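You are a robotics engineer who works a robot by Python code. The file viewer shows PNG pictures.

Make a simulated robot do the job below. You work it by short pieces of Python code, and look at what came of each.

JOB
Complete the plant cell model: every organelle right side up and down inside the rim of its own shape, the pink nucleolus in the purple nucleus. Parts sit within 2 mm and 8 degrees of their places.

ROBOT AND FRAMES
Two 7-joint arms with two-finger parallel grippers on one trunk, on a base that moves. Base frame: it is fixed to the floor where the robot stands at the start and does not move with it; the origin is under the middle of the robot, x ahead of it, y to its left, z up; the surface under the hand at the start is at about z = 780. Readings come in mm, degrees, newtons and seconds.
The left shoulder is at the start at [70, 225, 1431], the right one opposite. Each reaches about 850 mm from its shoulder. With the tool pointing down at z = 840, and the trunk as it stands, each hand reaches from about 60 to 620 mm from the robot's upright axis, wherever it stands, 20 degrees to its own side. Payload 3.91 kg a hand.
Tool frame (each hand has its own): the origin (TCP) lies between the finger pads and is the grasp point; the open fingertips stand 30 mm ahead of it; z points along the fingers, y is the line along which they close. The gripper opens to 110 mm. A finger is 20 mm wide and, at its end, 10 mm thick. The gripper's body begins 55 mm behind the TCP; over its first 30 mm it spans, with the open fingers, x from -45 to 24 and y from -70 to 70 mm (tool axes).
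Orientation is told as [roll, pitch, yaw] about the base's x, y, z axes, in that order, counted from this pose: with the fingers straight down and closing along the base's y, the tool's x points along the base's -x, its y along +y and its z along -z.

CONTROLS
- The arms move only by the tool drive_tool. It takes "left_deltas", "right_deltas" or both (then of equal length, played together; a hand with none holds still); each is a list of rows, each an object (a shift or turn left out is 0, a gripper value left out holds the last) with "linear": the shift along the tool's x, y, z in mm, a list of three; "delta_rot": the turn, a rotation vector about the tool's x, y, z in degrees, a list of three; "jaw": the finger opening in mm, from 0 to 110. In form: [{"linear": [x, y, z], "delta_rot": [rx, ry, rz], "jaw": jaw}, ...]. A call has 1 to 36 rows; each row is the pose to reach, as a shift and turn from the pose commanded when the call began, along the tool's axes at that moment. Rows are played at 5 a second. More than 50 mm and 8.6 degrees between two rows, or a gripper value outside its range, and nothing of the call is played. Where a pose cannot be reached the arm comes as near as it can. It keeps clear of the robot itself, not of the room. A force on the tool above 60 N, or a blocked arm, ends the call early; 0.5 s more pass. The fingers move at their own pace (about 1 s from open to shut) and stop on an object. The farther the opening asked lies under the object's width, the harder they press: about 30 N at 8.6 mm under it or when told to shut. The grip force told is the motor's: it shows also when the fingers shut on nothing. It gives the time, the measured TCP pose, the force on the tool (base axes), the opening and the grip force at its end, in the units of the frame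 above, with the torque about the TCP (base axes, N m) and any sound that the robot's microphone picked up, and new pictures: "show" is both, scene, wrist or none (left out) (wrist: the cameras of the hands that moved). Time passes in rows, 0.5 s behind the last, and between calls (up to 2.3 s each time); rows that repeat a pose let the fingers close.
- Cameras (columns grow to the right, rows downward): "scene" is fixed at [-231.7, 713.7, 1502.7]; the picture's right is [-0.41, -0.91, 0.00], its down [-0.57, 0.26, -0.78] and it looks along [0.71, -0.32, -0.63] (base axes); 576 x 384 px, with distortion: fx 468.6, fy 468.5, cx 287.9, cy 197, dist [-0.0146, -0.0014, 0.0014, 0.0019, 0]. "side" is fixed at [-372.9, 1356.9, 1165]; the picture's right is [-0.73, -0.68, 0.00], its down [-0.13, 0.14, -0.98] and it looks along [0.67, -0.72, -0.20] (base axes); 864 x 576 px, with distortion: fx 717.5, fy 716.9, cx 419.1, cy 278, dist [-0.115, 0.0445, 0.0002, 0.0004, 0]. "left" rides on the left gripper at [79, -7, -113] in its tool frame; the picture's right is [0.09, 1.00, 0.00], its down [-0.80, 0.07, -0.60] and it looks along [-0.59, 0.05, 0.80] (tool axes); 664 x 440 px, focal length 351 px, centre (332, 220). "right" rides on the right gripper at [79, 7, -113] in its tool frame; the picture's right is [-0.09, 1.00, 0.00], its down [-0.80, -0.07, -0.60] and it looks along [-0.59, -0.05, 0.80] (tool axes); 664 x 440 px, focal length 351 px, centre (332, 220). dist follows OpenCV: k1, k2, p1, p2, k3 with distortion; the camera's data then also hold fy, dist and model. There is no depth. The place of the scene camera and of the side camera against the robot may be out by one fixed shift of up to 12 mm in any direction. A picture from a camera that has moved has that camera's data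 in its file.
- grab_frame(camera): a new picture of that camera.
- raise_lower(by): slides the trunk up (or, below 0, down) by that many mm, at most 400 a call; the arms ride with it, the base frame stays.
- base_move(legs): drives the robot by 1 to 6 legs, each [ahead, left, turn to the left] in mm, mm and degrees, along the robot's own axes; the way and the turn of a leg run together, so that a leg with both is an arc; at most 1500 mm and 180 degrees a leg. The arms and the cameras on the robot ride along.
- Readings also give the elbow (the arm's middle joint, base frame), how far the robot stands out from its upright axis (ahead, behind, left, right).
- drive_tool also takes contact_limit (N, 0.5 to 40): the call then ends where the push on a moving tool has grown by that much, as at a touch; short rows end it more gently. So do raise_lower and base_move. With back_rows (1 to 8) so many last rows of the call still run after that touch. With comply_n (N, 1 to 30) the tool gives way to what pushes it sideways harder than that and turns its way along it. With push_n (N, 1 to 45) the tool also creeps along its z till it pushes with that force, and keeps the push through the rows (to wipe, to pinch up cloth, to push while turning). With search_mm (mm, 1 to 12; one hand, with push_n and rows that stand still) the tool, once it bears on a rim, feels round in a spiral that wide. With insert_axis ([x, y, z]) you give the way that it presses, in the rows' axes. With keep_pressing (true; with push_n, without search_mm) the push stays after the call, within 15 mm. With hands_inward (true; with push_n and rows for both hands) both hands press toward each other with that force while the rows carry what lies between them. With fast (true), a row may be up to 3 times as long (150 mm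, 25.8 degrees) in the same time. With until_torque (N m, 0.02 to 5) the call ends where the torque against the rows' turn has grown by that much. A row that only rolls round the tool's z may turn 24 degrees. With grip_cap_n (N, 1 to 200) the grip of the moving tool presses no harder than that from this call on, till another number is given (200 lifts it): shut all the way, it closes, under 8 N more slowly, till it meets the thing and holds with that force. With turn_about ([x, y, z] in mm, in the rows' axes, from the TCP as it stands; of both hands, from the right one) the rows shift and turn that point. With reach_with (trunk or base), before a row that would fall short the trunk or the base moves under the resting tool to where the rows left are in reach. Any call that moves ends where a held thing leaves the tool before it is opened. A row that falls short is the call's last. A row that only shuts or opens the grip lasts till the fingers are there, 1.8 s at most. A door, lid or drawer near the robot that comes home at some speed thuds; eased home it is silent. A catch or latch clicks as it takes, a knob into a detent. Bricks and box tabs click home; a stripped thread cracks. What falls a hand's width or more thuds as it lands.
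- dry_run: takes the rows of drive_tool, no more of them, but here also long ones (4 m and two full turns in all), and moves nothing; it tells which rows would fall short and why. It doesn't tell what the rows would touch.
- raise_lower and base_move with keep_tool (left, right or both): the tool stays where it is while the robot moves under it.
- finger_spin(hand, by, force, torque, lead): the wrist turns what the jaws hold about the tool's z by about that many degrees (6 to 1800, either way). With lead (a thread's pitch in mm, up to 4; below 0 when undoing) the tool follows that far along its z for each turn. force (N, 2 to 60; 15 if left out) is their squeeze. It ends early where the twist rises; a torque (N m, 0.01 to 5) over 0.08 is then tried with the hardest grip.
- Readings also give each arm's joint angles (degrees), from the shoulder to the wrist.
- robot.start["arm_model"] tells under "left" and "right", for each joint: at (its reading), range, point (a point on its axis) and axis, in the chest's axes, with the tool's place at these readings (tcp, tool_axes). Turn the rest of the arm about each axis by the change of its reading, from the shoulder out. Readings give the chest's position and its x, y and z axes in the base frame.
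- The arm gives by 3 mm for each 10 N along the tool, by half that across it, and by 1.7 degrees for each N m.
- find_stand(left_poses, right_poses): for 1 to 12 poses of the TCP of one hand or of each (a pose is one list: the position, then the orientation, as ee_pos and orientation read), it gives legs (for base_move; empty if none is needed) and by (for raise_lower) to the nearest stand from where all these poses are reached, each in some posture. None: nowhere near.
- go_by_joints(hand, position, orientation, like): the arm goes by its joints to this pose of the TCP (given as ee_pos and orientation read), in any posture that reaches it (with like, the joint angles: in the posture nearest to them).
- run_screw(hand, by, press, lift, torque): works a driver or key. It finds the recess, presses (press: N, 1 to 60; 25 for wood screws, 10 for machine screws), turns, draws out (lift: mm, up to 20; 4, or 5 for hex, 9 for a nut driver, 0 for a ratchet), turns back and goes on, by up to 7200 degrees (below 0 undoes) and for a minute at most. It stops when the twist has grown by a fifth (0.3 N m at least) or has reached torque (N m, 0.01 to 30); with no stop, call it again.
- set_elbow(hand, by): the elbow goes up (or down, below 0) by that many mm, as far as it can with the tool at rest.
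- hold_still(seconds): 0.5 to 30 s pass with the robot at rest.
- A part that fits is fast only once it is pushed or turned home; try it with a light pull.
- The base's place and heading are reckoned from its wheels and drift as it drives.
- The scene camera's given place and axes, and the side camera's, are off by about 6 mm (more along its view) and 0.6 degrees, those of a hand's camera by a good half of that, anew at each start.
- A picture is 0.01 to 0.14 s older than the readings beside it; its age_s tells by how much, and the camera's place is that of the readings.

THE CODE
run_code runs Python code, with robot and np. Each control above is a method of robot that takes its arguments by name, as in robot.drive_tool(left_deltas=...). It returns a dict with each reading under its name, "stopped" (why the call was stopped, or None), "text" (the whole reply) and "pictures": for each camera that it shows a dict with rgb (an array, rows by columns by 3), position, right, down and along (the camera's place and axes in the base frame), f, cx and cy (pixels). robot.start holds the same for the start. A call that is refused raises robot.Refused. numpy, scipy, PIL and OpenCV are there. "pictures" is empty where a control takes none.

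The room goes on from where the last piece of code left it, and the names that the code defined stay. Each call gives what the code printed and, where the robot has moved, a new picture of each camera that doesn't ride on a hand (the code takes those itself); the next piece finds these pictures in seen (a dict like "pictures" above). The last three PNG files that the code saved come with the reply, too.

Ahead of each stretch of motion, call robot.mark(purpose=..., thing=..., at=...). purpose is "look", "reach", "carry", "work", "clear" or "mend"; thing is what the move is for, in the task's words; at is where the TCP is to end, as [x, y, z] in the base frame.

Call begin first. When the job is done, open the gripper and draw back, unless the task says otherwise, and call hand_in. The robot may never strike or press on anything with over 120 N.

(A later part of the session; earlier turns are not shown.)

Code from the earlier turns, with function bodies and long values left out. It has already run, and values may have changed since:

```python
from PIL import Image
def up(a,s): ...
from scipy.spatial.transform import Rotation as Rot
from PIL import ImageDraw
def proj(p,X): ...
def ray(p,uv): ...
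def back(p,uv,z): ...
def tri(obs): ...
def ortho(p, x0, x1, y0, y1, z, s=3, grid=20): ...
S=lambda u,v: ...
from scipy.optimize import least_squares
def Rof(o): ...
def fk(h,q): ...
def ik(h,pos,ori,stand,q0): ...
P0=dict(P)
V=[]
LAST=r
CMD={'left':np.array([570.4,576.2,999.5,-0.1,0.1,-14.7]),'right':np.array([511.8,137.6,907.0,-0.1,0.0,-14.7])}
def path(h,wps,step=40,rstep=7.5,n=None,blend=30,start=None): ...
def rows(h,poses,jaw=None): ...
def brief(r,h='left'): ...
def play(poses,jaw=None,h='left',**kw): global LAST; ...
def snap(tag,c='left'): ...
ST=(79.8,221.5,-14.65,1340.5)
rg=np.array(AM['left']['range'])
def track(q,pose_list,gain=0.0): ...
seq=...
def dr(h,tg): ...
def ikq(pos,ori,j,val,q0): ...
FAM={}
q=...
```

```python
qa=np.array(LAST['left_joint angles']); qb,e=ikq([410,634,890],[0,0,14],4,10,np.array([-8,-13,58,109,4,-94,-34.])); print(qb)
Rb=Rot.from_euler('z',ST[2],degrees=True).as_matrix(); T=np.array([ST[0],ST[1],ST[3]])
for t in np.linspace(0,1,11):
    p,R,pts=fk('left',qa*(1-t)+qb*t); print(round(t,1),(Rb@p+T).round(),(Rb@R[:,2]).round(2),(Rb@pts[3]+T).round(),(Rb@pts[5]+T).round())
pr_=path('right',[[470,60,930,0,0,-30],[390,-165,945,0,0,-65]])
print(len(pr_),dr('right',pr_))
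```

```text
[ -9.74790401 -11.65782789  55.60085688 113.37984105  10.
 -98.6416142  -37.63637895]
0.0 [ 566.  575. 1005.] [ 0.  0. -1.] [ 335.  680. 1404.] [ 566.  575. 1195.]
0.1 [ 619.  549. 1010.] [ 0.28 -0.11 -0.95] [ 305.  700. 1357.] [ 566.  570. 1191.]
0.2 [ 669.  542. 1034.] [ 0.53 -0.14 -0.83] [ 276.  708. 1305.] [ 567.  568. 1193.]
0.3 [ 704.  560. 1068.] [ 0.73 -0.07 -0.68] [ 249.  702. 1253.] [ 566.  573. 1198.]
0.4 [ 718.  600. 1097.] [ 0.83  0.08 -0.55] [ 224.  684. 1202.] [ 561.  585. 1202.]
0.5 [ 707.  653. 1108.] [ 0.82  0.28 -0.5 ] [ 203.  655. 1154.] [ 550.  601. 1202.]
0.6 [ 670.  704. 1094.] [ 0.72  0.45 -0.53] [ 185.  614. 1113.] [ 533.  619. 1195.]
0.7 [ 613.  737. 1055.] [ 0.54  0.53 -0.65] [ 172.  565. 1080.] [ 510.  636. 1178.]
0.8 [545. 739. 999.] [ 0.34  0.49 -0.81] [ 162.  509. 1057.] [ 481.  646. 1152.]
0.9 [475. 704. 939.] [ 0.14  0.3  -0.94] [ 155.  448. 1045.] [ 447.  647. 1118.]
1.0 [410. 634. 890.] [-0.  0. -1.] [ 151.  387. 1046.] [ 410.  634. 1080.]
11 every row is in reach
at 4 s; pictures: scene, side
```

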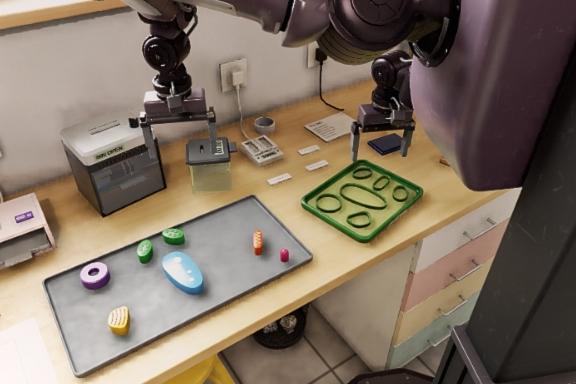

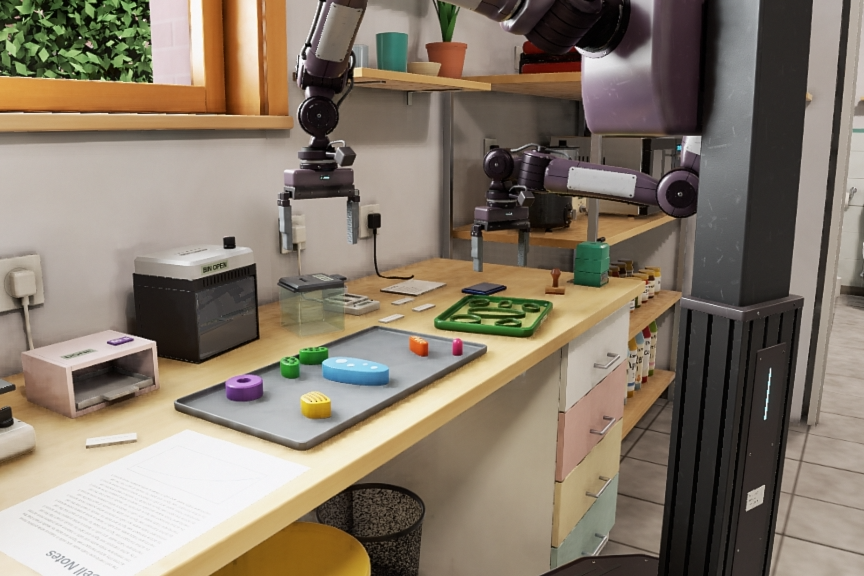

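```python
k=tri([(P0['scene'],(134,119)),(P0['side'],(229,238))]); print('shredder knob',k)
print('socket',tri([(P0['scene'],(320,52)),(P0['side'],(373,220))]))
assert k[0][2]<1000
robot.mark(purpose="clear",thing="plant cell model",at=[390,-165,945])
r=play(pr_,h='right')
robot.mark(purpose="reach",thing="blue vacuole",at=[410,634,890])
r=robot.go_by_joints(hand='left',position=[410,634,890],orientation=[0,0,14],like=qb.tolist()); LAST=r
CMD['left']=np.array([410,634,890,0,0,14.]); brief(r)
p=snap('vac_pre'); up(p['rgb'],2).save('l.png'); print(p['position'],p['right'],p['down'],p['along'])
ortho(p,330,570,500,820,806,4,20).save('o.png')
```

```text
shredder knob (array([752.85505747, 650.69417737, 981.77057031]), [array([0.2, 0.3]), array([-0.3, -0.2])])
socket (array([1010.18140351,   47.04615558,  942.51898765]), [array([0.7, 0.8]), array([-1. , -0.8])])
t 7.3 stopped None pos [389.9, -167.2, 944.2] [-0.1, 0.0, -65.0] cmd [390.0, -165.0, 945.0, 0.0, 0.0, -65.0] F [0.0, 0.5, 0.3] T [0.0, -0.03, 0.0] w 109.9 0.0 q [-6.5, 5.3, 5.1, 114.2, 18.0, -109.0, 28.8] chest [79.9, 221.8, 1340.5]
   > right joints allow a turn about the tool's z of: [160.0, 0.0]
Traceback (most recent call last):
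  File "code15", line 8, in <module>
    r=robot.go_by_joints(hand='left',position=[410,634,890],orientation=[0,0,14],like=qb.tolist()); LAST=r
Refused: it found no way there; nothing moved
at 7 s; pictures: scene, side
```

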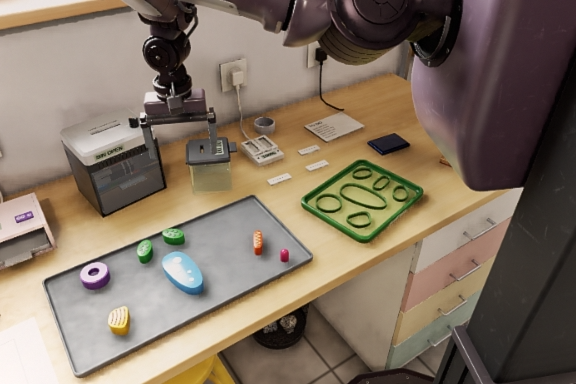

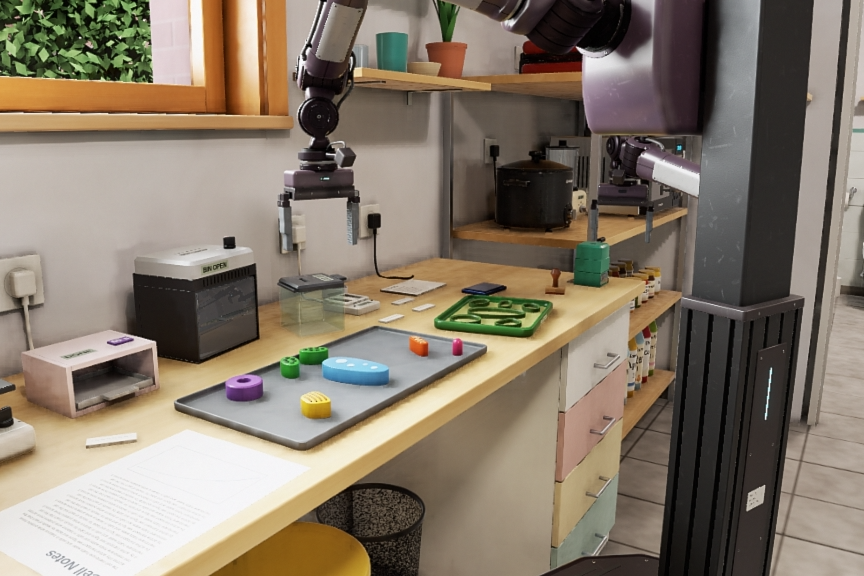

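```python
def swing(qa,qb):
    ps=np.array([Rb@fk('left',qa*(1-t)+qb*t)[0]+T for t in np.linspace(0,1,21)])
    a,b=ps[0],ps[-1]; u=np.clip((ps-a)@(b-a)/((b-a)@(b-a)),0,1)
    return np.linalg.norm(ps-(a+u[:,None]*(b-a)),axis=1).max(), ps
for tg in [[410,634,890,14],[410,634,875,14],[522,622,885,45],[500,692,885,-20],[430,468,885,-18]]:
  for v in [-60,-40,-20,0,20,40]:
    q,e=ikq(tg[:3],[0,0,tg[3]],4,v,np.array([-8,-13,58,109,4,-94,-34.])); s,ps=swing(qa,q)
    print(tg,v,q.round(),round(e,1),round(s),ps[:,0].max().round())
```

```text
[410, 634, 890, 14] -60 [  10.  -14.   83.  109.  -60. -103.    5.] 0.0 219 698.0
[410, 634, 890, 14] -40 [   3.  -15.   75.  112.  -40. -100.   -7.] 0.0 202 704.0
[410, 634, 890, 14] -20 [ -3. -15.  67. 113. -20. -99. -19.] 0.0 193 709.0
[410, 634, 890, 14] 0 [ -8. -13.  59. 113.   0. -99. -32.] 0.0 190 715.0
[410, 634, 890, 14] 20 [-12. -10.  52. 113.  20. -99. -44.] 0.0 193 722.0
[410, 634, 890, 14] 40 [ -14.   -5.   45.  112.   40. -100.  -56.] 0.0 201 729.0
[410, 634, 875, 14] -60 [   7.  -13.   81.  107.  -60. -100.    7.] 0.0 203 694.0
[410, 634, 875, 14] -40 [  1. -14.  74. 109. -40. -98.  -6.] 0.0 192 701.0
[410, 634, 875, 14] -20 [ -4. -15.  66. 111. -20. -96. -19.] 0.0 188 708.0
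[410, 634, 875, 14] 0 [ -8. -13.  59. 111.   0. -96. -32.] 0.0 190 715.0
[410, 634, 875, 14] 20 [-11. -11.  53. 111.  20. -96. -44.] 0.0 196 724.0
[410, 634, 875, 14] 40 [-13.  -7.  46. 109.  40. -98. -57.] 0.0 207 733.0
[522, 622, 885, 45] -60 [  11.   -1.   65.   92.  -60. -102.   55.] 0.0 198 699.0
[522, 622, 885, 45] -40 [   6.   -2.   59.   96.  -40. -100.   41.] 0.0 196 709.0
[522, 622, 885, 45] -20 [  3.  -1.  53.  97. -20. -99.  27.] 0.0 200 720.0
[522, 622, 885, 45] 0 [  0.   0.  47.  98.   0. -99.  13.] 0.0 209 730.0
[522, 622, 885, 45] 20 [ -1.   3.  41.  97.  20. -99.  -1.] 0.0 222 741.0
[522, 622, 885, 45] 40 [  -2.    6.   35.   96.   40. -100.  -15.] 0.0 239 753.0
[500, 692, 885, -20] -60 [  12.    6.   73.   86.  -60. -101.  -19.] 0.0 250 710.0
[500, 692, 885, -20] -40 [  8.   4.  68.  90. -40. -99. -33.] 0.0 252 723.0
[500, 692, 885, -20] -20 [  5.   4.  62.  92. -20. -98. -48.] 0.0 257 735.0
[500, 692, 885, -20] 0 [  3.   4.  57.  93.  -0. -98. -62.] 0.0 266 746.0
[500, 692, 885, -20] 20 [  1.   6.  51.  92.  20. -98. -77.] 0.0 279 757.0
[500, 692, 885, -20] 40 [  0.   9.  46.  90.  40. -99. -91.] 0.0 297 767.0
[430, 468, 885, -18] -60 [-12. -23.  46. 119. -59. -98.   6.] 1.8 57 609.0
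[430, 468, 885, -18] -40 [-18. -20.  39. 121. -40. -96.  -6.] 0.0 69 610.0
[430, 468, 885, -18] -20 [-23. -17.  31. 122. -20. -95. -18.] 0.0 79 614.0
[430, 468, 885, -18] 0 [-26. -12.  24. 123.  -0. -94. -30.] 0.0 88 622.0
[430, 468, 885, -18] 20 [-27.  -7.  17. 122.  20. -95. -42.] 0.0 96 635.0
[430, 468, 885, -18] 40 [-27.  -1.  11. 121.  40. -96. -54.] 0.0 102 652.0
at 7 s; pictures: none, as the robot has not moved
```

```python
qb,e=ikq([429,468,885],[0,0,-18],4,12,np.array([-8,-13,58,109,4,-94,-34.])); s,ps=swing(qa,qb); print(qb.round(),ps[::2].round().tolist())
assert ps[ps[:,0]>580][:,2].min()>960
robot.mark(purpose="reach",thing="orange mitochondrion",at=[429,468,885])
r=robot.go_by_joints(hand='left',position=[429,468,885],orientation=[0,0,-18],like=qb.tolist()); LAST=r
CMD['left']=np.array([429,468,885,0,0,-18.]); brief(r)
p=snap('mito_pre'); up(p['rgb'],2).save('l.png'); print(p['position'],p['right'],p['down'],p['along'])
ortho(p,340,540,380,700,806,4,20).save('o.png')
```

```text
[-27. -10.  20. 123.  12. -94. -37.] [[566.0, 575.0, 1005.0], [585.0, 552.0, 978.0], [605.0, 533.0, 964.0], [621.0, 523.0, 960.0], [629.0, 523.0, 959.0], [625.0, 531.0, 956.0], [608.0, 542.0, 948.0], [575.0, 547.0, 933.0], [531.0, 540.0, 914.0], [480.0, 514.0, 895.0], [429.0, 468.0, 885.0]]
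Traceback (most recent call last):
  File "code17", line 3, in <module>
    assert ps[ps[:,0]>580][:,2].min()>960
           ^^^^^^^^^^^^^^^^^^^^^^^^^^^^^^
AssertionError
at 7 s; pictures: none, as the robot has not moved
```

```python
c1=tri([(V[0],(465/2,320/2)),(P0['scene'],S(745,108))]); c2=tri([(V[0],(652/2,338/2)),(P0['scene'],S(586,116))]); print(c1,c2)
print(tri([(P0['side'],(296,285)),(P0['scene'],S(586,116))]))
print(back(V[0],[(503/2,256/2),(655/2,266/2)],780), back(V[0],[(465/2,320/2),(652/2,338/2)],885))
G=np.array([[x,y,z] for x,y,z in [(10,65,30),(-10,65,30),(10,-65,30),(-10,-65,30),(-45,70,-55),(-45,-70,-55),(24,70,-55),(24,-70,-55),(100,0,-100)]])
for v in [-20,-10,0,12]:
    qb,e=ikq([429,468,885],[0,0,-18],4,v,np.array([-8,-13,58,109,4,-94,-34.])); pts=[]
    for t in np.linspace(0,1,41):
        p,R,_=fk('left',qa*(1-t)+qb*t); pts.append((G@R.T+p)@Rb.T+T)
    pts=np.concatenate(pts); lo=np.array([650,440,780]); hi=np.array([780,560,895])
    d=np.linalg.norm(np.maximum(np.maximum(lo-pts,pts-hi),0),axis=1); print(v,qb.round(),d.min(),pts[d.argmin()])
```

```text
(array([628.35092295, 468.35732678, 894.23497774]), [array([-1.7,  0.5]), array([-0.7,  0.4])]) (array([647.76213584, 562.60952819, 904.39625943]), [array([ 4.1, -0.2]), array([ 1.7, -0.3])])
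(array([669.45380961, 563.70019652, 891.34961282]), [array([0.5, 0.6]), array([-0.4, -0.4])])
[[640.19289295 463.21810163 780.        ]
 [662.3699162  555.83746854 780.        ]] [[632.16942197 466.58228763 885.        ]
 [657.40444049 556.61773769 885.        ]]
-20 [-23. -17.  31. 122. -20. -95. -18.] 43.6339112217965 [610.85354236 471.33804242 914.27363646]
-10 [-25. -15.  27. 123. -10. -94. -24.] 39.10065777971348 [616.13353478 468.29087599 914.54287524]
0 [-26. -12.  24. 123.  -0. -94. -30.] 34.012112520911316 [619.96191239 472.22130531 910.9542186 ]
12 [-27. -10.  20. 123.  12. -94. -37.] 27.695936766376672 [628.00320674 476.22242101 911.82872543]
at 7 s; pictures: none, as the robot has not moved
```

```python
def clear(qa,qb):
    pts=[]
    for t in np.linspace(0,1,41):
        p,R,_=fk('left',qa*(1-t)+qb*t); pts.append((G@R.T+p)@Rb.T+T+[4,0,-5])
    pts=np.concatenate(pts); out=[]
    for lo,hi in [([625,445,780],[780,560,895]),([695,600,780],[880,780,985])]:
        out.append(round(np.linalg.norm(np.maximum(np.maximum(np.array(lo)-pts,pts-np.array(hi)),0),axis=1).min()))
    return out
for tg in [[429,468,885,-18],[420,490,910,-18],[420,520,910,-10],[420,560,900,14],[415,590,895,14],[415,610,895,14],[415,610,880,14]]:
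  for v in [-20,0,20]:
    q,e=ikq(tg[:3],[0,0,tg[3]],4,v,np.array([-8,-13,58,109,4,-94,-34.])); s,ps=swing(qa,q)
    print(tg,v,q.round(),round(e,1),round(s),clear(qa,q))
```

```text
[429, 468, 885, -18] -20 [-23. -17.  31. 122. -20. -95. -18.] 0.0 79 [17, 34]
[429, 468, 885, -18] 0 [-26. -12.  24. 123.  -0. -94. -30.] 0.0 88 [9, 29]
[429, 468, 885, -18] 20 [-27.  -7.  17. 122.  20. -95. -42.] 0.0 96 [3, 18]
[420, 490, 910, -18] -20 [-21. -21.  37. 127. -20. -99. -25.] 0.0 82 [32, 21]
[420, 490, 910, -18] 0 [-25. -15.  29. 127.  -0. -98. -36.] 0.0 89 [23, 21]
[420, 490, 910, -18] 20 [-28.  -8.  22. 127.  20. -99. -46.] 0.0 96 [18, 15]
[420, 520, 910, -10] -20 [-16. -22.  45. 125. -20. -99. -24.] 0.0 91 [45, 9]
[420, 520, 910, -10] 0 [-21. -17.  36. 125.  -0. -99. -35.] 0.0 95 [36, 7]
[420, 520, 910, -10] 20 [-25. -10.  28. 125.  20. -99. -45.] 0.0 102 [32, 10]
[420, 560, 900, 14] -20 [-11. -20.  53. 121. -20. -99.  -7.] 0.0 118 [64, 10]
[420, 560, 900, 14] 0 [-16. -17.  45. 121.   0. -98. -19.] 0.0 118 [60, 8]
[420, 560, 900, 14] 20 [-20. -12.  37. 121.  20. -99. -30.] 0.0 123 [62, 10]
[415, 590, 895, 14] -20 [ -7. -19.  59. 118. -20. -99. -13.] 0.0 146 [83, 13]
[415, 590, 895, 14] 0 [-13. -16.  51. 118.   0. -98. -24.] 0.0 144 [76, 9]
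[415, 590, 895, 14] 20 [-16. -12.  44. 118.  20. -99. -36.] 0.0 147 [71, 8]
[415, 610, 895, 14] -20 [ -5. -17.  63. 116. -20. -99. -16.] 0.0 168 [86, 15]
[415, 610, 895, 14] 0 [-10. -15.  55. 116.   0. -99. -27.] 0.0 165 [80, 11]
[415, 610, 895, 14] 20 [-14. -11.  47. 116.  20. -99. -39.] 0.0 167 [75, 6]
[415, 610, 880, 14] -20 [ -6. -17.  62. 114. -20. -97. -15.] 0.0 163 [85, 15]
[415, 610, 880, 14] 0 [-10. -15.  55. 114.   0. -96. -27.] 0.0 164 [80, 10]
[415, 610, 880, 14] 20 [-13. -12.  48. 114.  20. -97. -40.] 0.0 170 [76, 5]
at 7 s; pictures: none, as the robot has not moved
```

```python
import io,contextlib
def trk(q,pl):
    with contextlib.redirect_stdout(io.StringIO()): return track(q,pl,0)
for A in [[450,600,970,-5],[430,560,960,-16],[450,520,950,-17],[470,540,960,-17]]:
    qA=trk(qa,[CMD['left'].tolist(),A[:3]+[0,0,A[3]]]); print('A',A,qA.round(),dr('left',[A[:3]+[0,0,A[3]]]))
    for tg in [[429,468,885,-18],[410,634,890,14]]:
      for v in [-10,10]:
        q,e=ikq(tg[:3],[0,0,tg[3]],4,v,np.array([-8,-13,58,109,4,-94,-34.])); s,ps=swing(qA,q)
        print('   ',tg,v,q.round(),round(e,1),round(s),clear(qA,q),ps[:,2].min().round())
print(dr('left',[[429,468,885,0,0,-18],[429,468,825,0,0,-18],[429,468,865,0,0,-18],[515,115,865,0,0,-64],[515,115,825,0,0,-64],[515,115,865,0,0,-64],[500,692,865,0,0,-20],[500,692,825,0,0,-20],[460,95,865,0,0,-42],[460,95,825,0,0,-42],[522,622,865,0,0,45],[567,139,865,0,0,-85],[567,139,825,0,0,-85]]))
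```

```text
A [450, 600, 970, -5] [ -3. 115. -43. 121. -39.   2. 122.] every row is in reach
    [429, 468, 885, -18] -10 [-25. -15.  27. 123. -10. -94. -24.] 0.0 247 [31, 119] 885.0
    [429, 468, 885, -18] 10 [-27. -10.  20. 123.  10. -94. -36.] 0.0 245 [27, 115] 885.0
    [410, 634, 890, 14] -10 [ -5. -14.  63. 113. -10. -99. -25.] 0.0 369 [53, 43] 890.0
    [410, 634, 890, 14] 10 [-10. -12.  56. 113.  10. -99. -38.] 0.0 363 [49, 39] 890.0
A [430, 560, 960, -16] [ -7. 113. -39. 126. -39.  -5. 116.] every row is in reach
    [429, 468, 885, -18] -10 [-25. -15.  27. 123. -10. -94. -24.] 0.0 242 [51, 117] 885.0
    [429, 468, 885, -18] 10 [-27. -10.  20. 123.  10. -94. -36.] 0.0 240 [49, 115] 885.0
    [410, 634, 890, 14] -10 [ -5. -14.  63. 113. -10. -99. -25.] 0.0 369 [62, 51] 890.0
    [410, 634, 890, 14] 10 [-10. -12.  56. 113.  10. -99. -38.] 0.0 363 [59, 44] 890.0
A [450, 520, 950, -17] [-18. 102. -19. 124. -52. -10. 118.] every row is in reach
    [429, 468, 885, -18] -10 [-25. -15.  27. 123. -10. -94. -24.] 0.0 194 [44, 104] 885.0
    [429, 468, 885, -18] 10 [-27. -10.  20. 123.  10. -94. -36.] 0.0 198 [41, 100] 885.0
    [410, 634, 890, 14] -10 [ -5. -14.  63. 113. -10. -99. -25.] 0.0 319 [60, 52] 890.0
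    [410, 634, 890, 14] 10 [-10. -12.  56. 113.  10. -99. -38.] 0.0 314 [56, 46] 890.0
A [470, 540, 960, -17] [-15. 104. -21. 121. -52.  -5. 116.] every row is in reach
    [429, 468, 885, -18] -10 [-25. -15.  27. 123. -10. -94. -24.] 0.0 199 [36, 102] 885.0
    [429, 468, 885, -18] 10 [-27. -10.  20. 123.  10. -94. -36.] 0.0 202 [33, 98] 885.0
    [410, 634, 890, 14] -10 [ -5. -14.  63. 113. -10. -99. -25.] 0.0 308 [57, 49] 890.0
    [410, 634, 890, 14] 10 [-10. -12.  56. 113.  10. -99. -38.] 0.0 304 [54, 41] 890.0
left hand would fall short: row 2, 3, 4, 5, 6, 7, 8, 9, 10, 11, 12, 13 (row 2: joint 1 at its end (1 is at the shoulder); short by 51.0 mm and 0.0 degrees; another posture of the arm reaches the last pose)
at 7 s; pictures: scene, side
```

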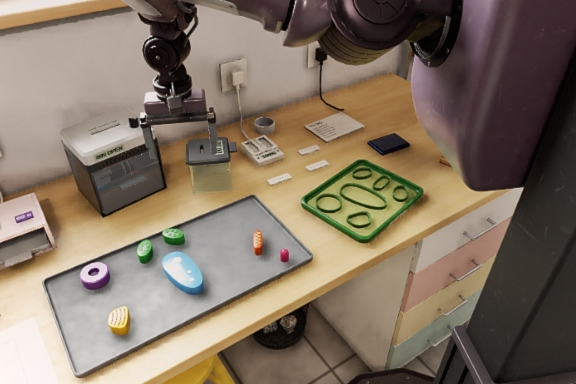

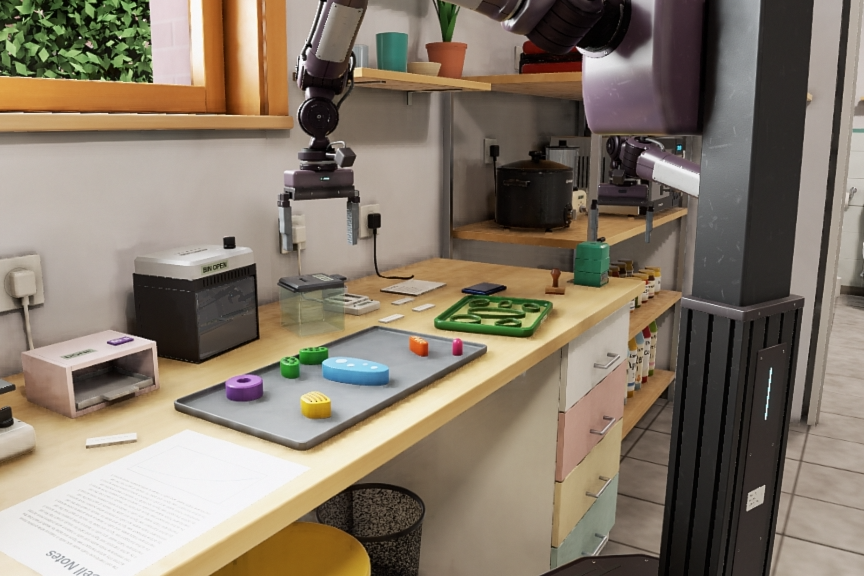

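```python
qB,e=ikq([429,468,885],[0,0,-18],4,5,np.array([-8,-13,58,109,4,-94,-34.]))
for A in [[450,500,960,-17],[470,505,975,-17],[440,490,950,-17],[440,490,980,-17]]:
    print(A,dr('left',[A[:3]+[0,0,A[3]]]))
    for q1 in [-20,-35,-50,-64]:
        qA,e=ikq(A[:3],[0,0,A[3]],0,q1,qa); s,ps=swing(qA,qB); print('   ',qA.round(),round(e,1),round(s),clear(qA,qB),ps[:,2].min().round())
```

```text
[450, 500, 960, -17] every row is in reach
    [-20.  97. -11. 126. -60. -12. 121.] 0.0 180 [52, 99] 885.0
    [-35.  82.  12. 124. -74. -18. 116.] 0.0 126 [48, 91] 885.0
    [-50.  87.  24. 125. -70. -16. 118.] 0.0 116 [56, 89] 885.0
    [-64.  88.  38. 125. -68. -15. 118.] 0.0 126 [70, 105] 885.0
[470, 505, 975, -17] every row is in reach
    [-20.  96.  -6. 124. -65.  -9. 120.] 0.0 164 [47, 91] 885.0
    [-35.  88.  14. 123. -73. -13. 117.] 0.0 119 [42, 77] 885.0
    [-50.  89.  28. 123. -72. -12. 118.] 0.0 106 [51, 78] 885.0
    [-64.  89.  42. 123. -71. -12. 118.] 0.0 122 [66, 95] 885.0
[440, 490, 950, -17] every row is in reach
    [-20.  90. -10. 126. -65. -17. 120.] 0.0 177 [51, 107] 885.0
    [-35.  90.   5. 126. -65. -17. 120.] 0.0 143 [48, 92] 885.0
    [-50.  90.  20. 126. -65. -17. 120.] 0.0 127 [55, 90] 885.0
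    [-64.  90.  34. 126. -65. -17. 120.] 0.0 135 [69, 106] 885.0
[440, 490, 980, -17] every row is in reach
    [-23.  78.   6. 128. -84. -19. 122.] 6.0 153 [58, 102] 885.0
    [-35.  80.  17. 129. -81. -18. 120.] 0.0 134 [54, 92] 885.0
    [-50.  85.  29. 129. -75. -16. 121.] 0.0 127 [62, 90] 885.0
    [-64.  86.  42. 129. -73. -15. 122.] 0.0 138 [74, 105] 885.0
at 7 s; pictures: scene, side
```

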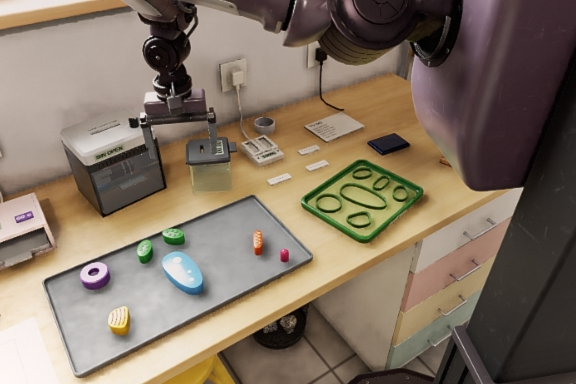

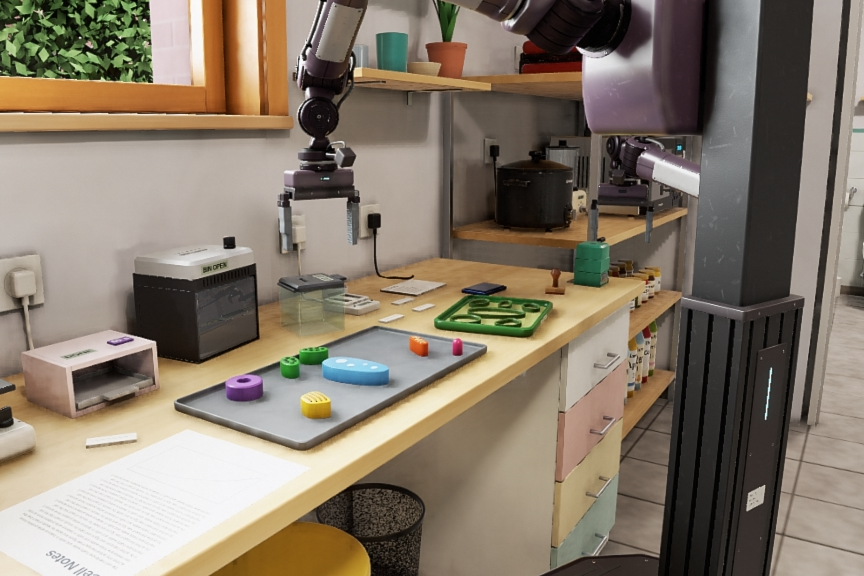

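```python
robot.mark(purpose="reach",thing="orange mitochondrion",at=[429,468,885])
r=play(path('left',[[445,495,960,0,0,-17]]),jaw=45)
p=snap('mito_far'); up(p['rgb'],2).save('f.png')
qA=np.array(r['left_joint angles']); s,ps=swing(qA,qB); cl=clear(qA,qB); print(s,cl,ps[:,2].min())
assert min(cl)>35
r=robot.go_by_joints(hand='left',position=[429,468,885],orientation=[0,0,-18],like=qB.tolist()); LAST=r
CMD['left']=np.array([429,468,885,0,0,-18.]); brief(r)
p=snap('mito_pre'); up(p['rgb'],2).save('l.png'); print(p['position'],p['right'],p['down'],p['along'])
ortho(p,340,540,380,700,806,4,20).save('o.png')
```

```text
t 9.7 stopped None pos [442.3, 496.8, 959.8] [-0.1, 0.0, -16.8] cmd [445.0, 495.0, 960.0, 0.0, 0.0, -17.0] F [0.1, -0.2, 0.1] T [0.01, 0.0, 0.01] w 45.0 0.0 q [-17.9, 98.2, -14.7, 128.1, -58.6, -12.9, 122.5] chest [79.4, 219.8, 1342.7]
   > left joints allow a turn about the tool's z of: [310.0, -50.0]
191.93128299787764 [58, 103] 885.0
Traceback (most recent call last):
  File "code22", line 7, in <module>
    r=robot.go_by_joints(hand='left',position=[429,468,885],orientation=[0,0,-18],like=qB.tolist()); LAST=r
Refused: it found no way there; nothing moved
at 10 s; pictures: scene, side, f.png
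```

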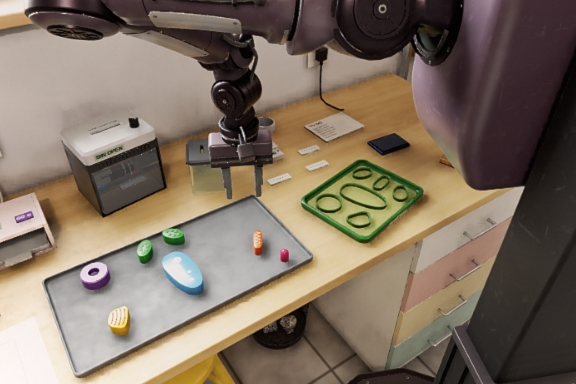

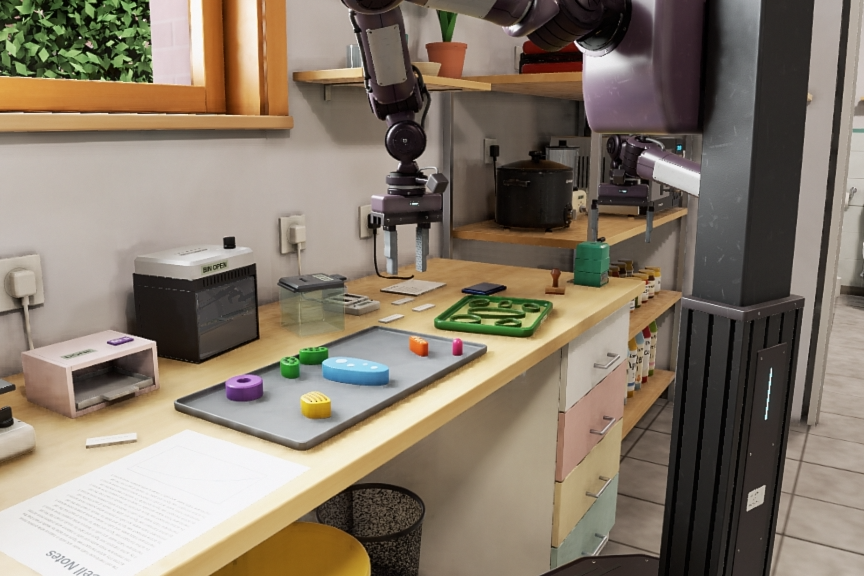

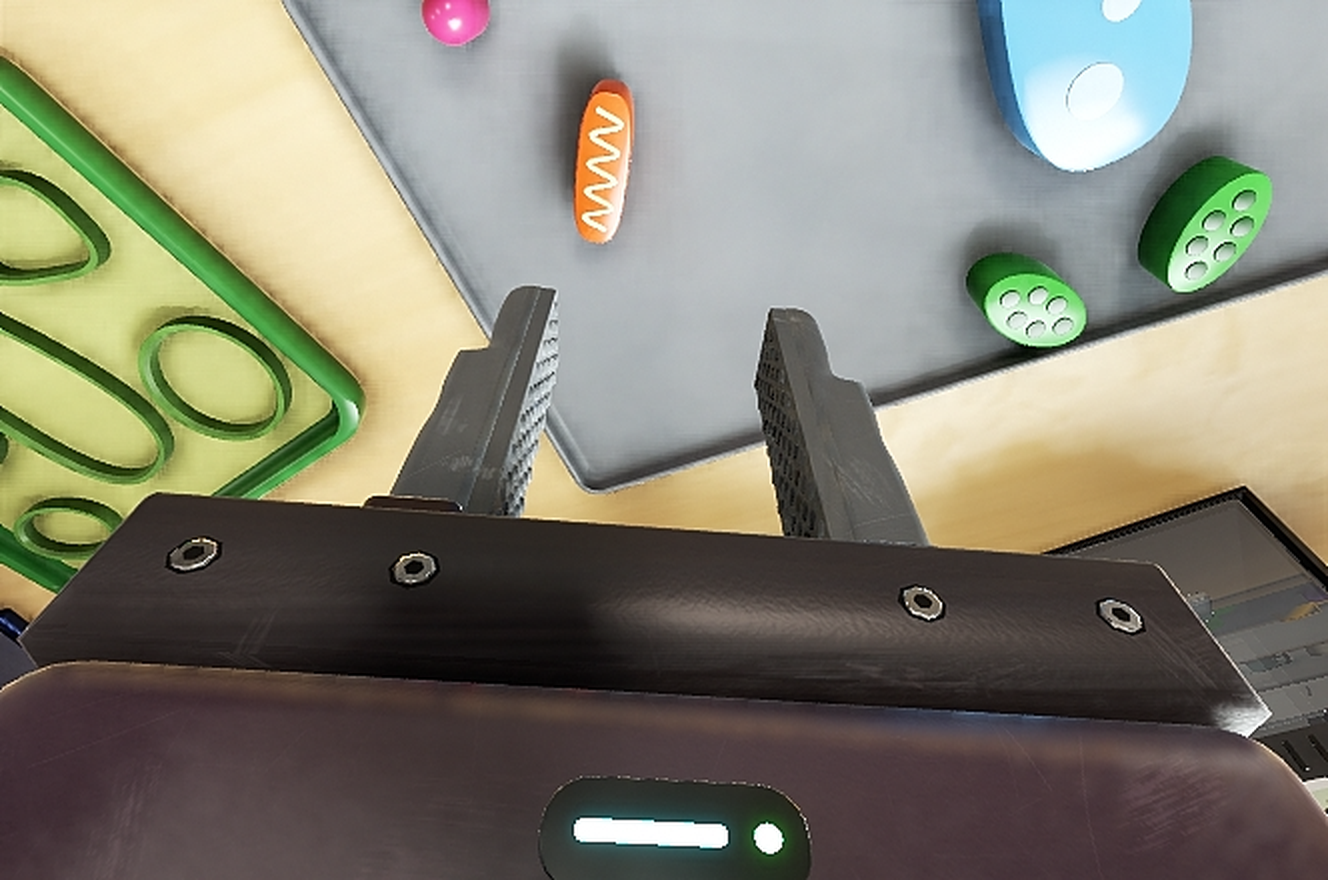

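```python
print(dr('left',[[429,468,885,0,0,-18],[429,468,825,0,0,-18],[429,468,865,0,0,-18],[515,115,865,0,0,-64],[515,115,825,0,0,-64],[515,115,865,0,0,-64],[500,692,865,0,0,-20],[500,692,825,0,0,-20],[460,95,865,0,0,-42],[460,95,825,0,0,-42],[522,622,865,0,0,45],[567,139,865,0,0,-85],[567,139,825,0,0,-85]]))
for tg in [[429,468,885,-18],[429,468,905,-18],[445,475,905,-18]]:
  for v in [-60,-40,-20,0,20,40,60]:
    q,e=ikq(tg[:3],[0,0,tg[3]],4,v,np.array([-8,-13,58,109,4,-94,-34.])); s,ps=swing(qA,q)
    print(tg,v,q.round(),round(e,1),round(s),clear(qA,q))
```

```text
every row is in reach
[429, 468, 885, -18] -60 [-12. -23.  46. 119. -59. -98.   6.] 2.0 187 [59, 85]
[429, 468, 885, -18] -40 [-18. -21.  39. 121. -40. -96.  -6.] 0.0 186 [60, 96]
[429, 468, 885, -18] -20 [-23. -17.  31. 122. -20. -95. -18.] 0.0 187 [58, 104]
[429, 468, 885, -18] 0 [-26. -12.  24. 123.  -0. -94. -30.] 0.0 191 [58, 105]
[429, 468, 885, -18] 20 [-27.  -7.  17. 122.  20. -95. -42.] 0.0 196 [51, 98]
[429, 468, 885, -18] 40 [-27.  -1.  11. 121.  40. -96. -54.] 0.0 203 [40, 86]
[429, 468, 885, -18] 60 [-26.   6.   5. 119.  60. -98. -65.] 0.0 210 [35, 71]
[429, 468, 905, -18] -60 [ -14.  -23.   43.  123.  -56. -100.    4.] 9.6 187 [69, 95]
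[429, 468, 905, -18] -40 [-16. -23.  40. 124. -40. -99.  -9.] 0.2 196 [70, 95]
[429, 468, 905, -18] -20 [-22. -18.  32. 125. -20. -98. -19.] 0.0 193 [66, 105]
[429, 468, 905, -18] 0 [-26. -12.  24. 126.  -0. -98. -30.] 0.0 193 [64, 108]
[429, 468, 905, -18] 20 [-28.  -6.  17. 125.  20. -98. -41.] 0.0 195 [61, 104]
[429, 468, 905, -18] 40 [-28.   1.  10. 124.  40. -99. -51.] 0.0 199 [52, 94]
[429, 468, 905, -18] 60 [ -27.   10.    3.  123.   60. -102.  -61.] 0.0 204 [47, 82]
[445, 475, 905, -18] -60 [  -8.  -23.   47.  120.  -57. -102.    2.] 6.1 207 [62, 72]
[445, 475, 905, -18] -40 [ -13.  -21.   42.  122.  -40. -101.   -9.] 0.0 207 [61, 78]
[445, 475, 905, -18] -20 [-19. -17.  33. 123. -20. -99. -20.] 0.0 203 [58, 86]
[445, 475, 905, -18] 0 [-22. -11.  25. 123.  -0. -99. -31.] 0.0 202 [55, 89]
[445, 475, 905, -18] 20 [-24.  -5.  18. 123.  20. -99. -42.] 0.0 204 [49, 85]
[445, 475, 905, -18] 40 [ -25.    2.   11.  122.   40. -101.  -52.] 0.0 209 [45, 77]
[445, 475, 905, -18] 60 [ -24.   11.    4.  120.   60. -104.  -62.] 0.0 214 [43, 69]
at 10 s; pictures: scene, side
```

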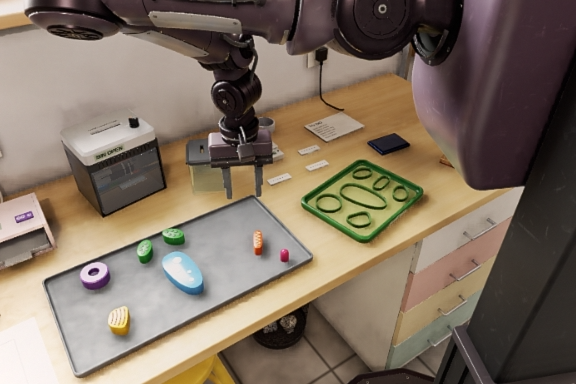

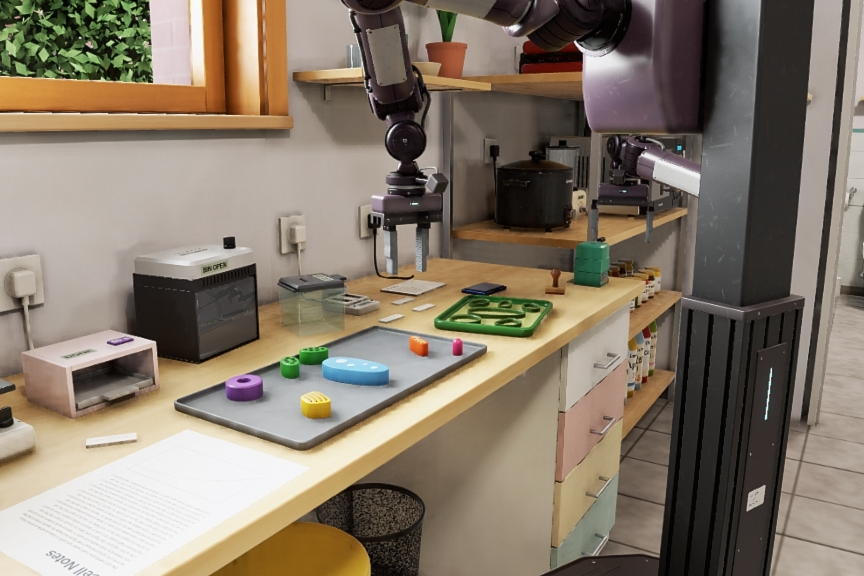

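```python
# nominal camera in tool frame from the reported poses
Rs=[];ts=[]
for p,ee in [(P0['left'],[387.8,470.2,1088.5,-0.1,0.2,0.0]),(V[0],[570.5,577.1,1089.4,-0.1,0.1,-14.7]),(V[2],[570.1,575.6,999.7,-0.1,0.1,-14.7]),(V[4],V[4]['ee'])]:
    R=Rof(ee[3:]); Rs.append(R.T@np.stack([p['right'],p['down'],p['along']],1)); ts.append(R.T@(p['position']-np.array(ee[:3])))
print(np.round(ts,1)); RC=Rot.from_matrix(Rs).mean().as_matrix(); print(RC.T.round(4),[np.degrees(Rot.from_matrix(RC.T@x).as_rotvec()).round(2) for x in Rs])
TC=np.array([79,-7,-113.])
ct={'position':TC,'right':RC[:,0],'down':RC[:,1],'along':RC[:,2],'f':351.,'cx':332.,'cy':220.}
def crop(p,u0,v0,u1,v1,s,pts=(),lines=()):
    I=Image.fromarray(p['rgb'][v0:v1,u0:u1]).resize(((u1-u0)*s,(v1-v0)*s),Image.BICUBIC); d=ImageDraw.Draw(I)
    f=lambda q:((q[0]-u0+.5)*s,(q[1]-v0+.5)*s)
    for L,c in lines: d.line([f(q) for q in L],fill=c)
    for q in pts:
        x,y=f(q); d.ellipse([x-1.5,y-1.5,x+1.5,y+1.5],fill=(255,0,0))
    return I
ims=[]
for p,w in [(P0['left'],110),(V[4],45)]:
    pts=proj(ct,[[x,s*(w/2+t),30] for x in(-10,10) for s in(-1,1) for t in (0,10)]); print(pts.round(1).tolist())
    ims.append(crop(p,160,120,500,220,4,pts))
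I=Image.new('RGB',(1360,800)); I.paste(ims[0],(0,0)); I.paste(ims[1],(0,400)); I.save('c.png')
ortho(V[4],350,560,400,740,806,4,20).save('o.png')
```

```text
[[  79.2   -6.9 -114. ]
 [  79.5   -5.9 -112.1]
 [  78.7   -5.4 -112.9]
 [  77.2   -8.7 -112.5]]
[[ 8.890e-02  9.960e-01  5.000e-04]
 [-8.008e-01  7.170e-02 -5.947e-01]
 [-5.924e-01  5.240e-02  8.040e-01]] [array([-0.12,  0.04,  0.08]), array([ 0.07, -0.05, -0.05]), array([ 0.04,  0.04, -0.06]), array([ 0.01, -0.03,  0.03])]
[[213.7, 183.4], [192.1, 181.8], [442.7, 200.9], [462.8, 202.4], [208.7, 143.9], [185.4, 142.0], [454.9, 164.1], [476.4, 165.9]]
[[283.0, 188.7], [261.9, 187.1], [376.7, 195.8], [397.1, 197.4], [283.3, 150.0], [260.5, 148.2], [384.0, 158.3], [406.0, 160.1]]
at 10 s; pictures: c.png, o.png
```

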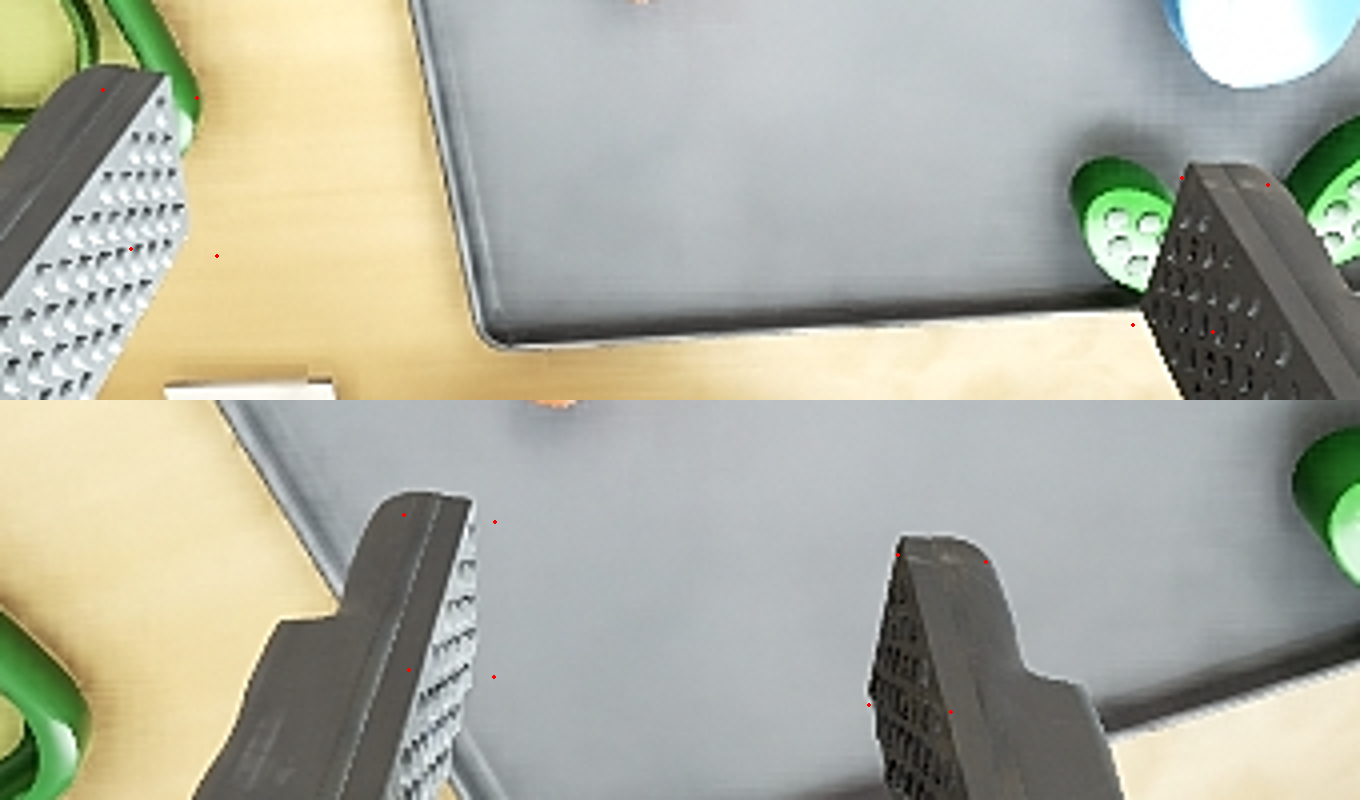

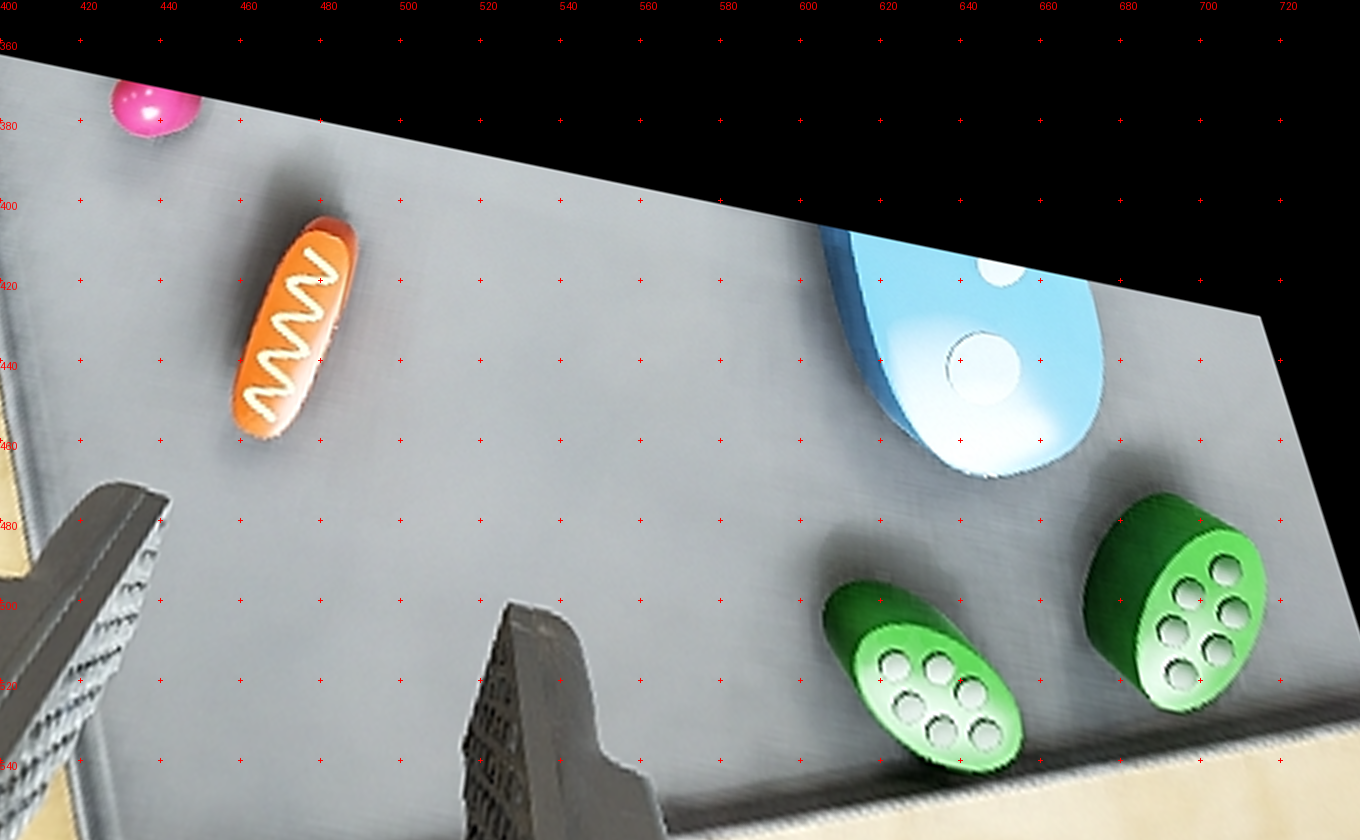

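```python
robot.mark(purpose="reach",thing="orange mitochondrion",at=[433,473,826])
r=play(path('left',[[433,473,862,0,0,-21.5]]),jaw=36)
p=snap('mito_pre'); up(p['rgb'],2).save('l.png'); print(p['position']-Rof(p['cmd'][3:])@TC)
ortho(p,380,500,410,540,806,7,10).save('o.png')
```

```text
t 11.0 stopped None pos [430.3, 473.6, 861.8] [0.2, 0.3, -21.3] cmd [433.0, 473.0, 862.0, 0.0, 0.0, -21.5] F [-0.5, 0.3, -0.3] T [0.01, 0.01, 0.02] w 35.9 0.0 q [-14.2, 68.0, -19.8, 114.7, -66.5, -33.9, 102.0] chest [79.2, 219.8, 1342.8]
   > left joints allow a turn about the tool's z of: [280.0, -80.0]
[432.16849646 472.95932606 862.6       ]
at 11 s; pictures: scene, side, l.png, o.png
```

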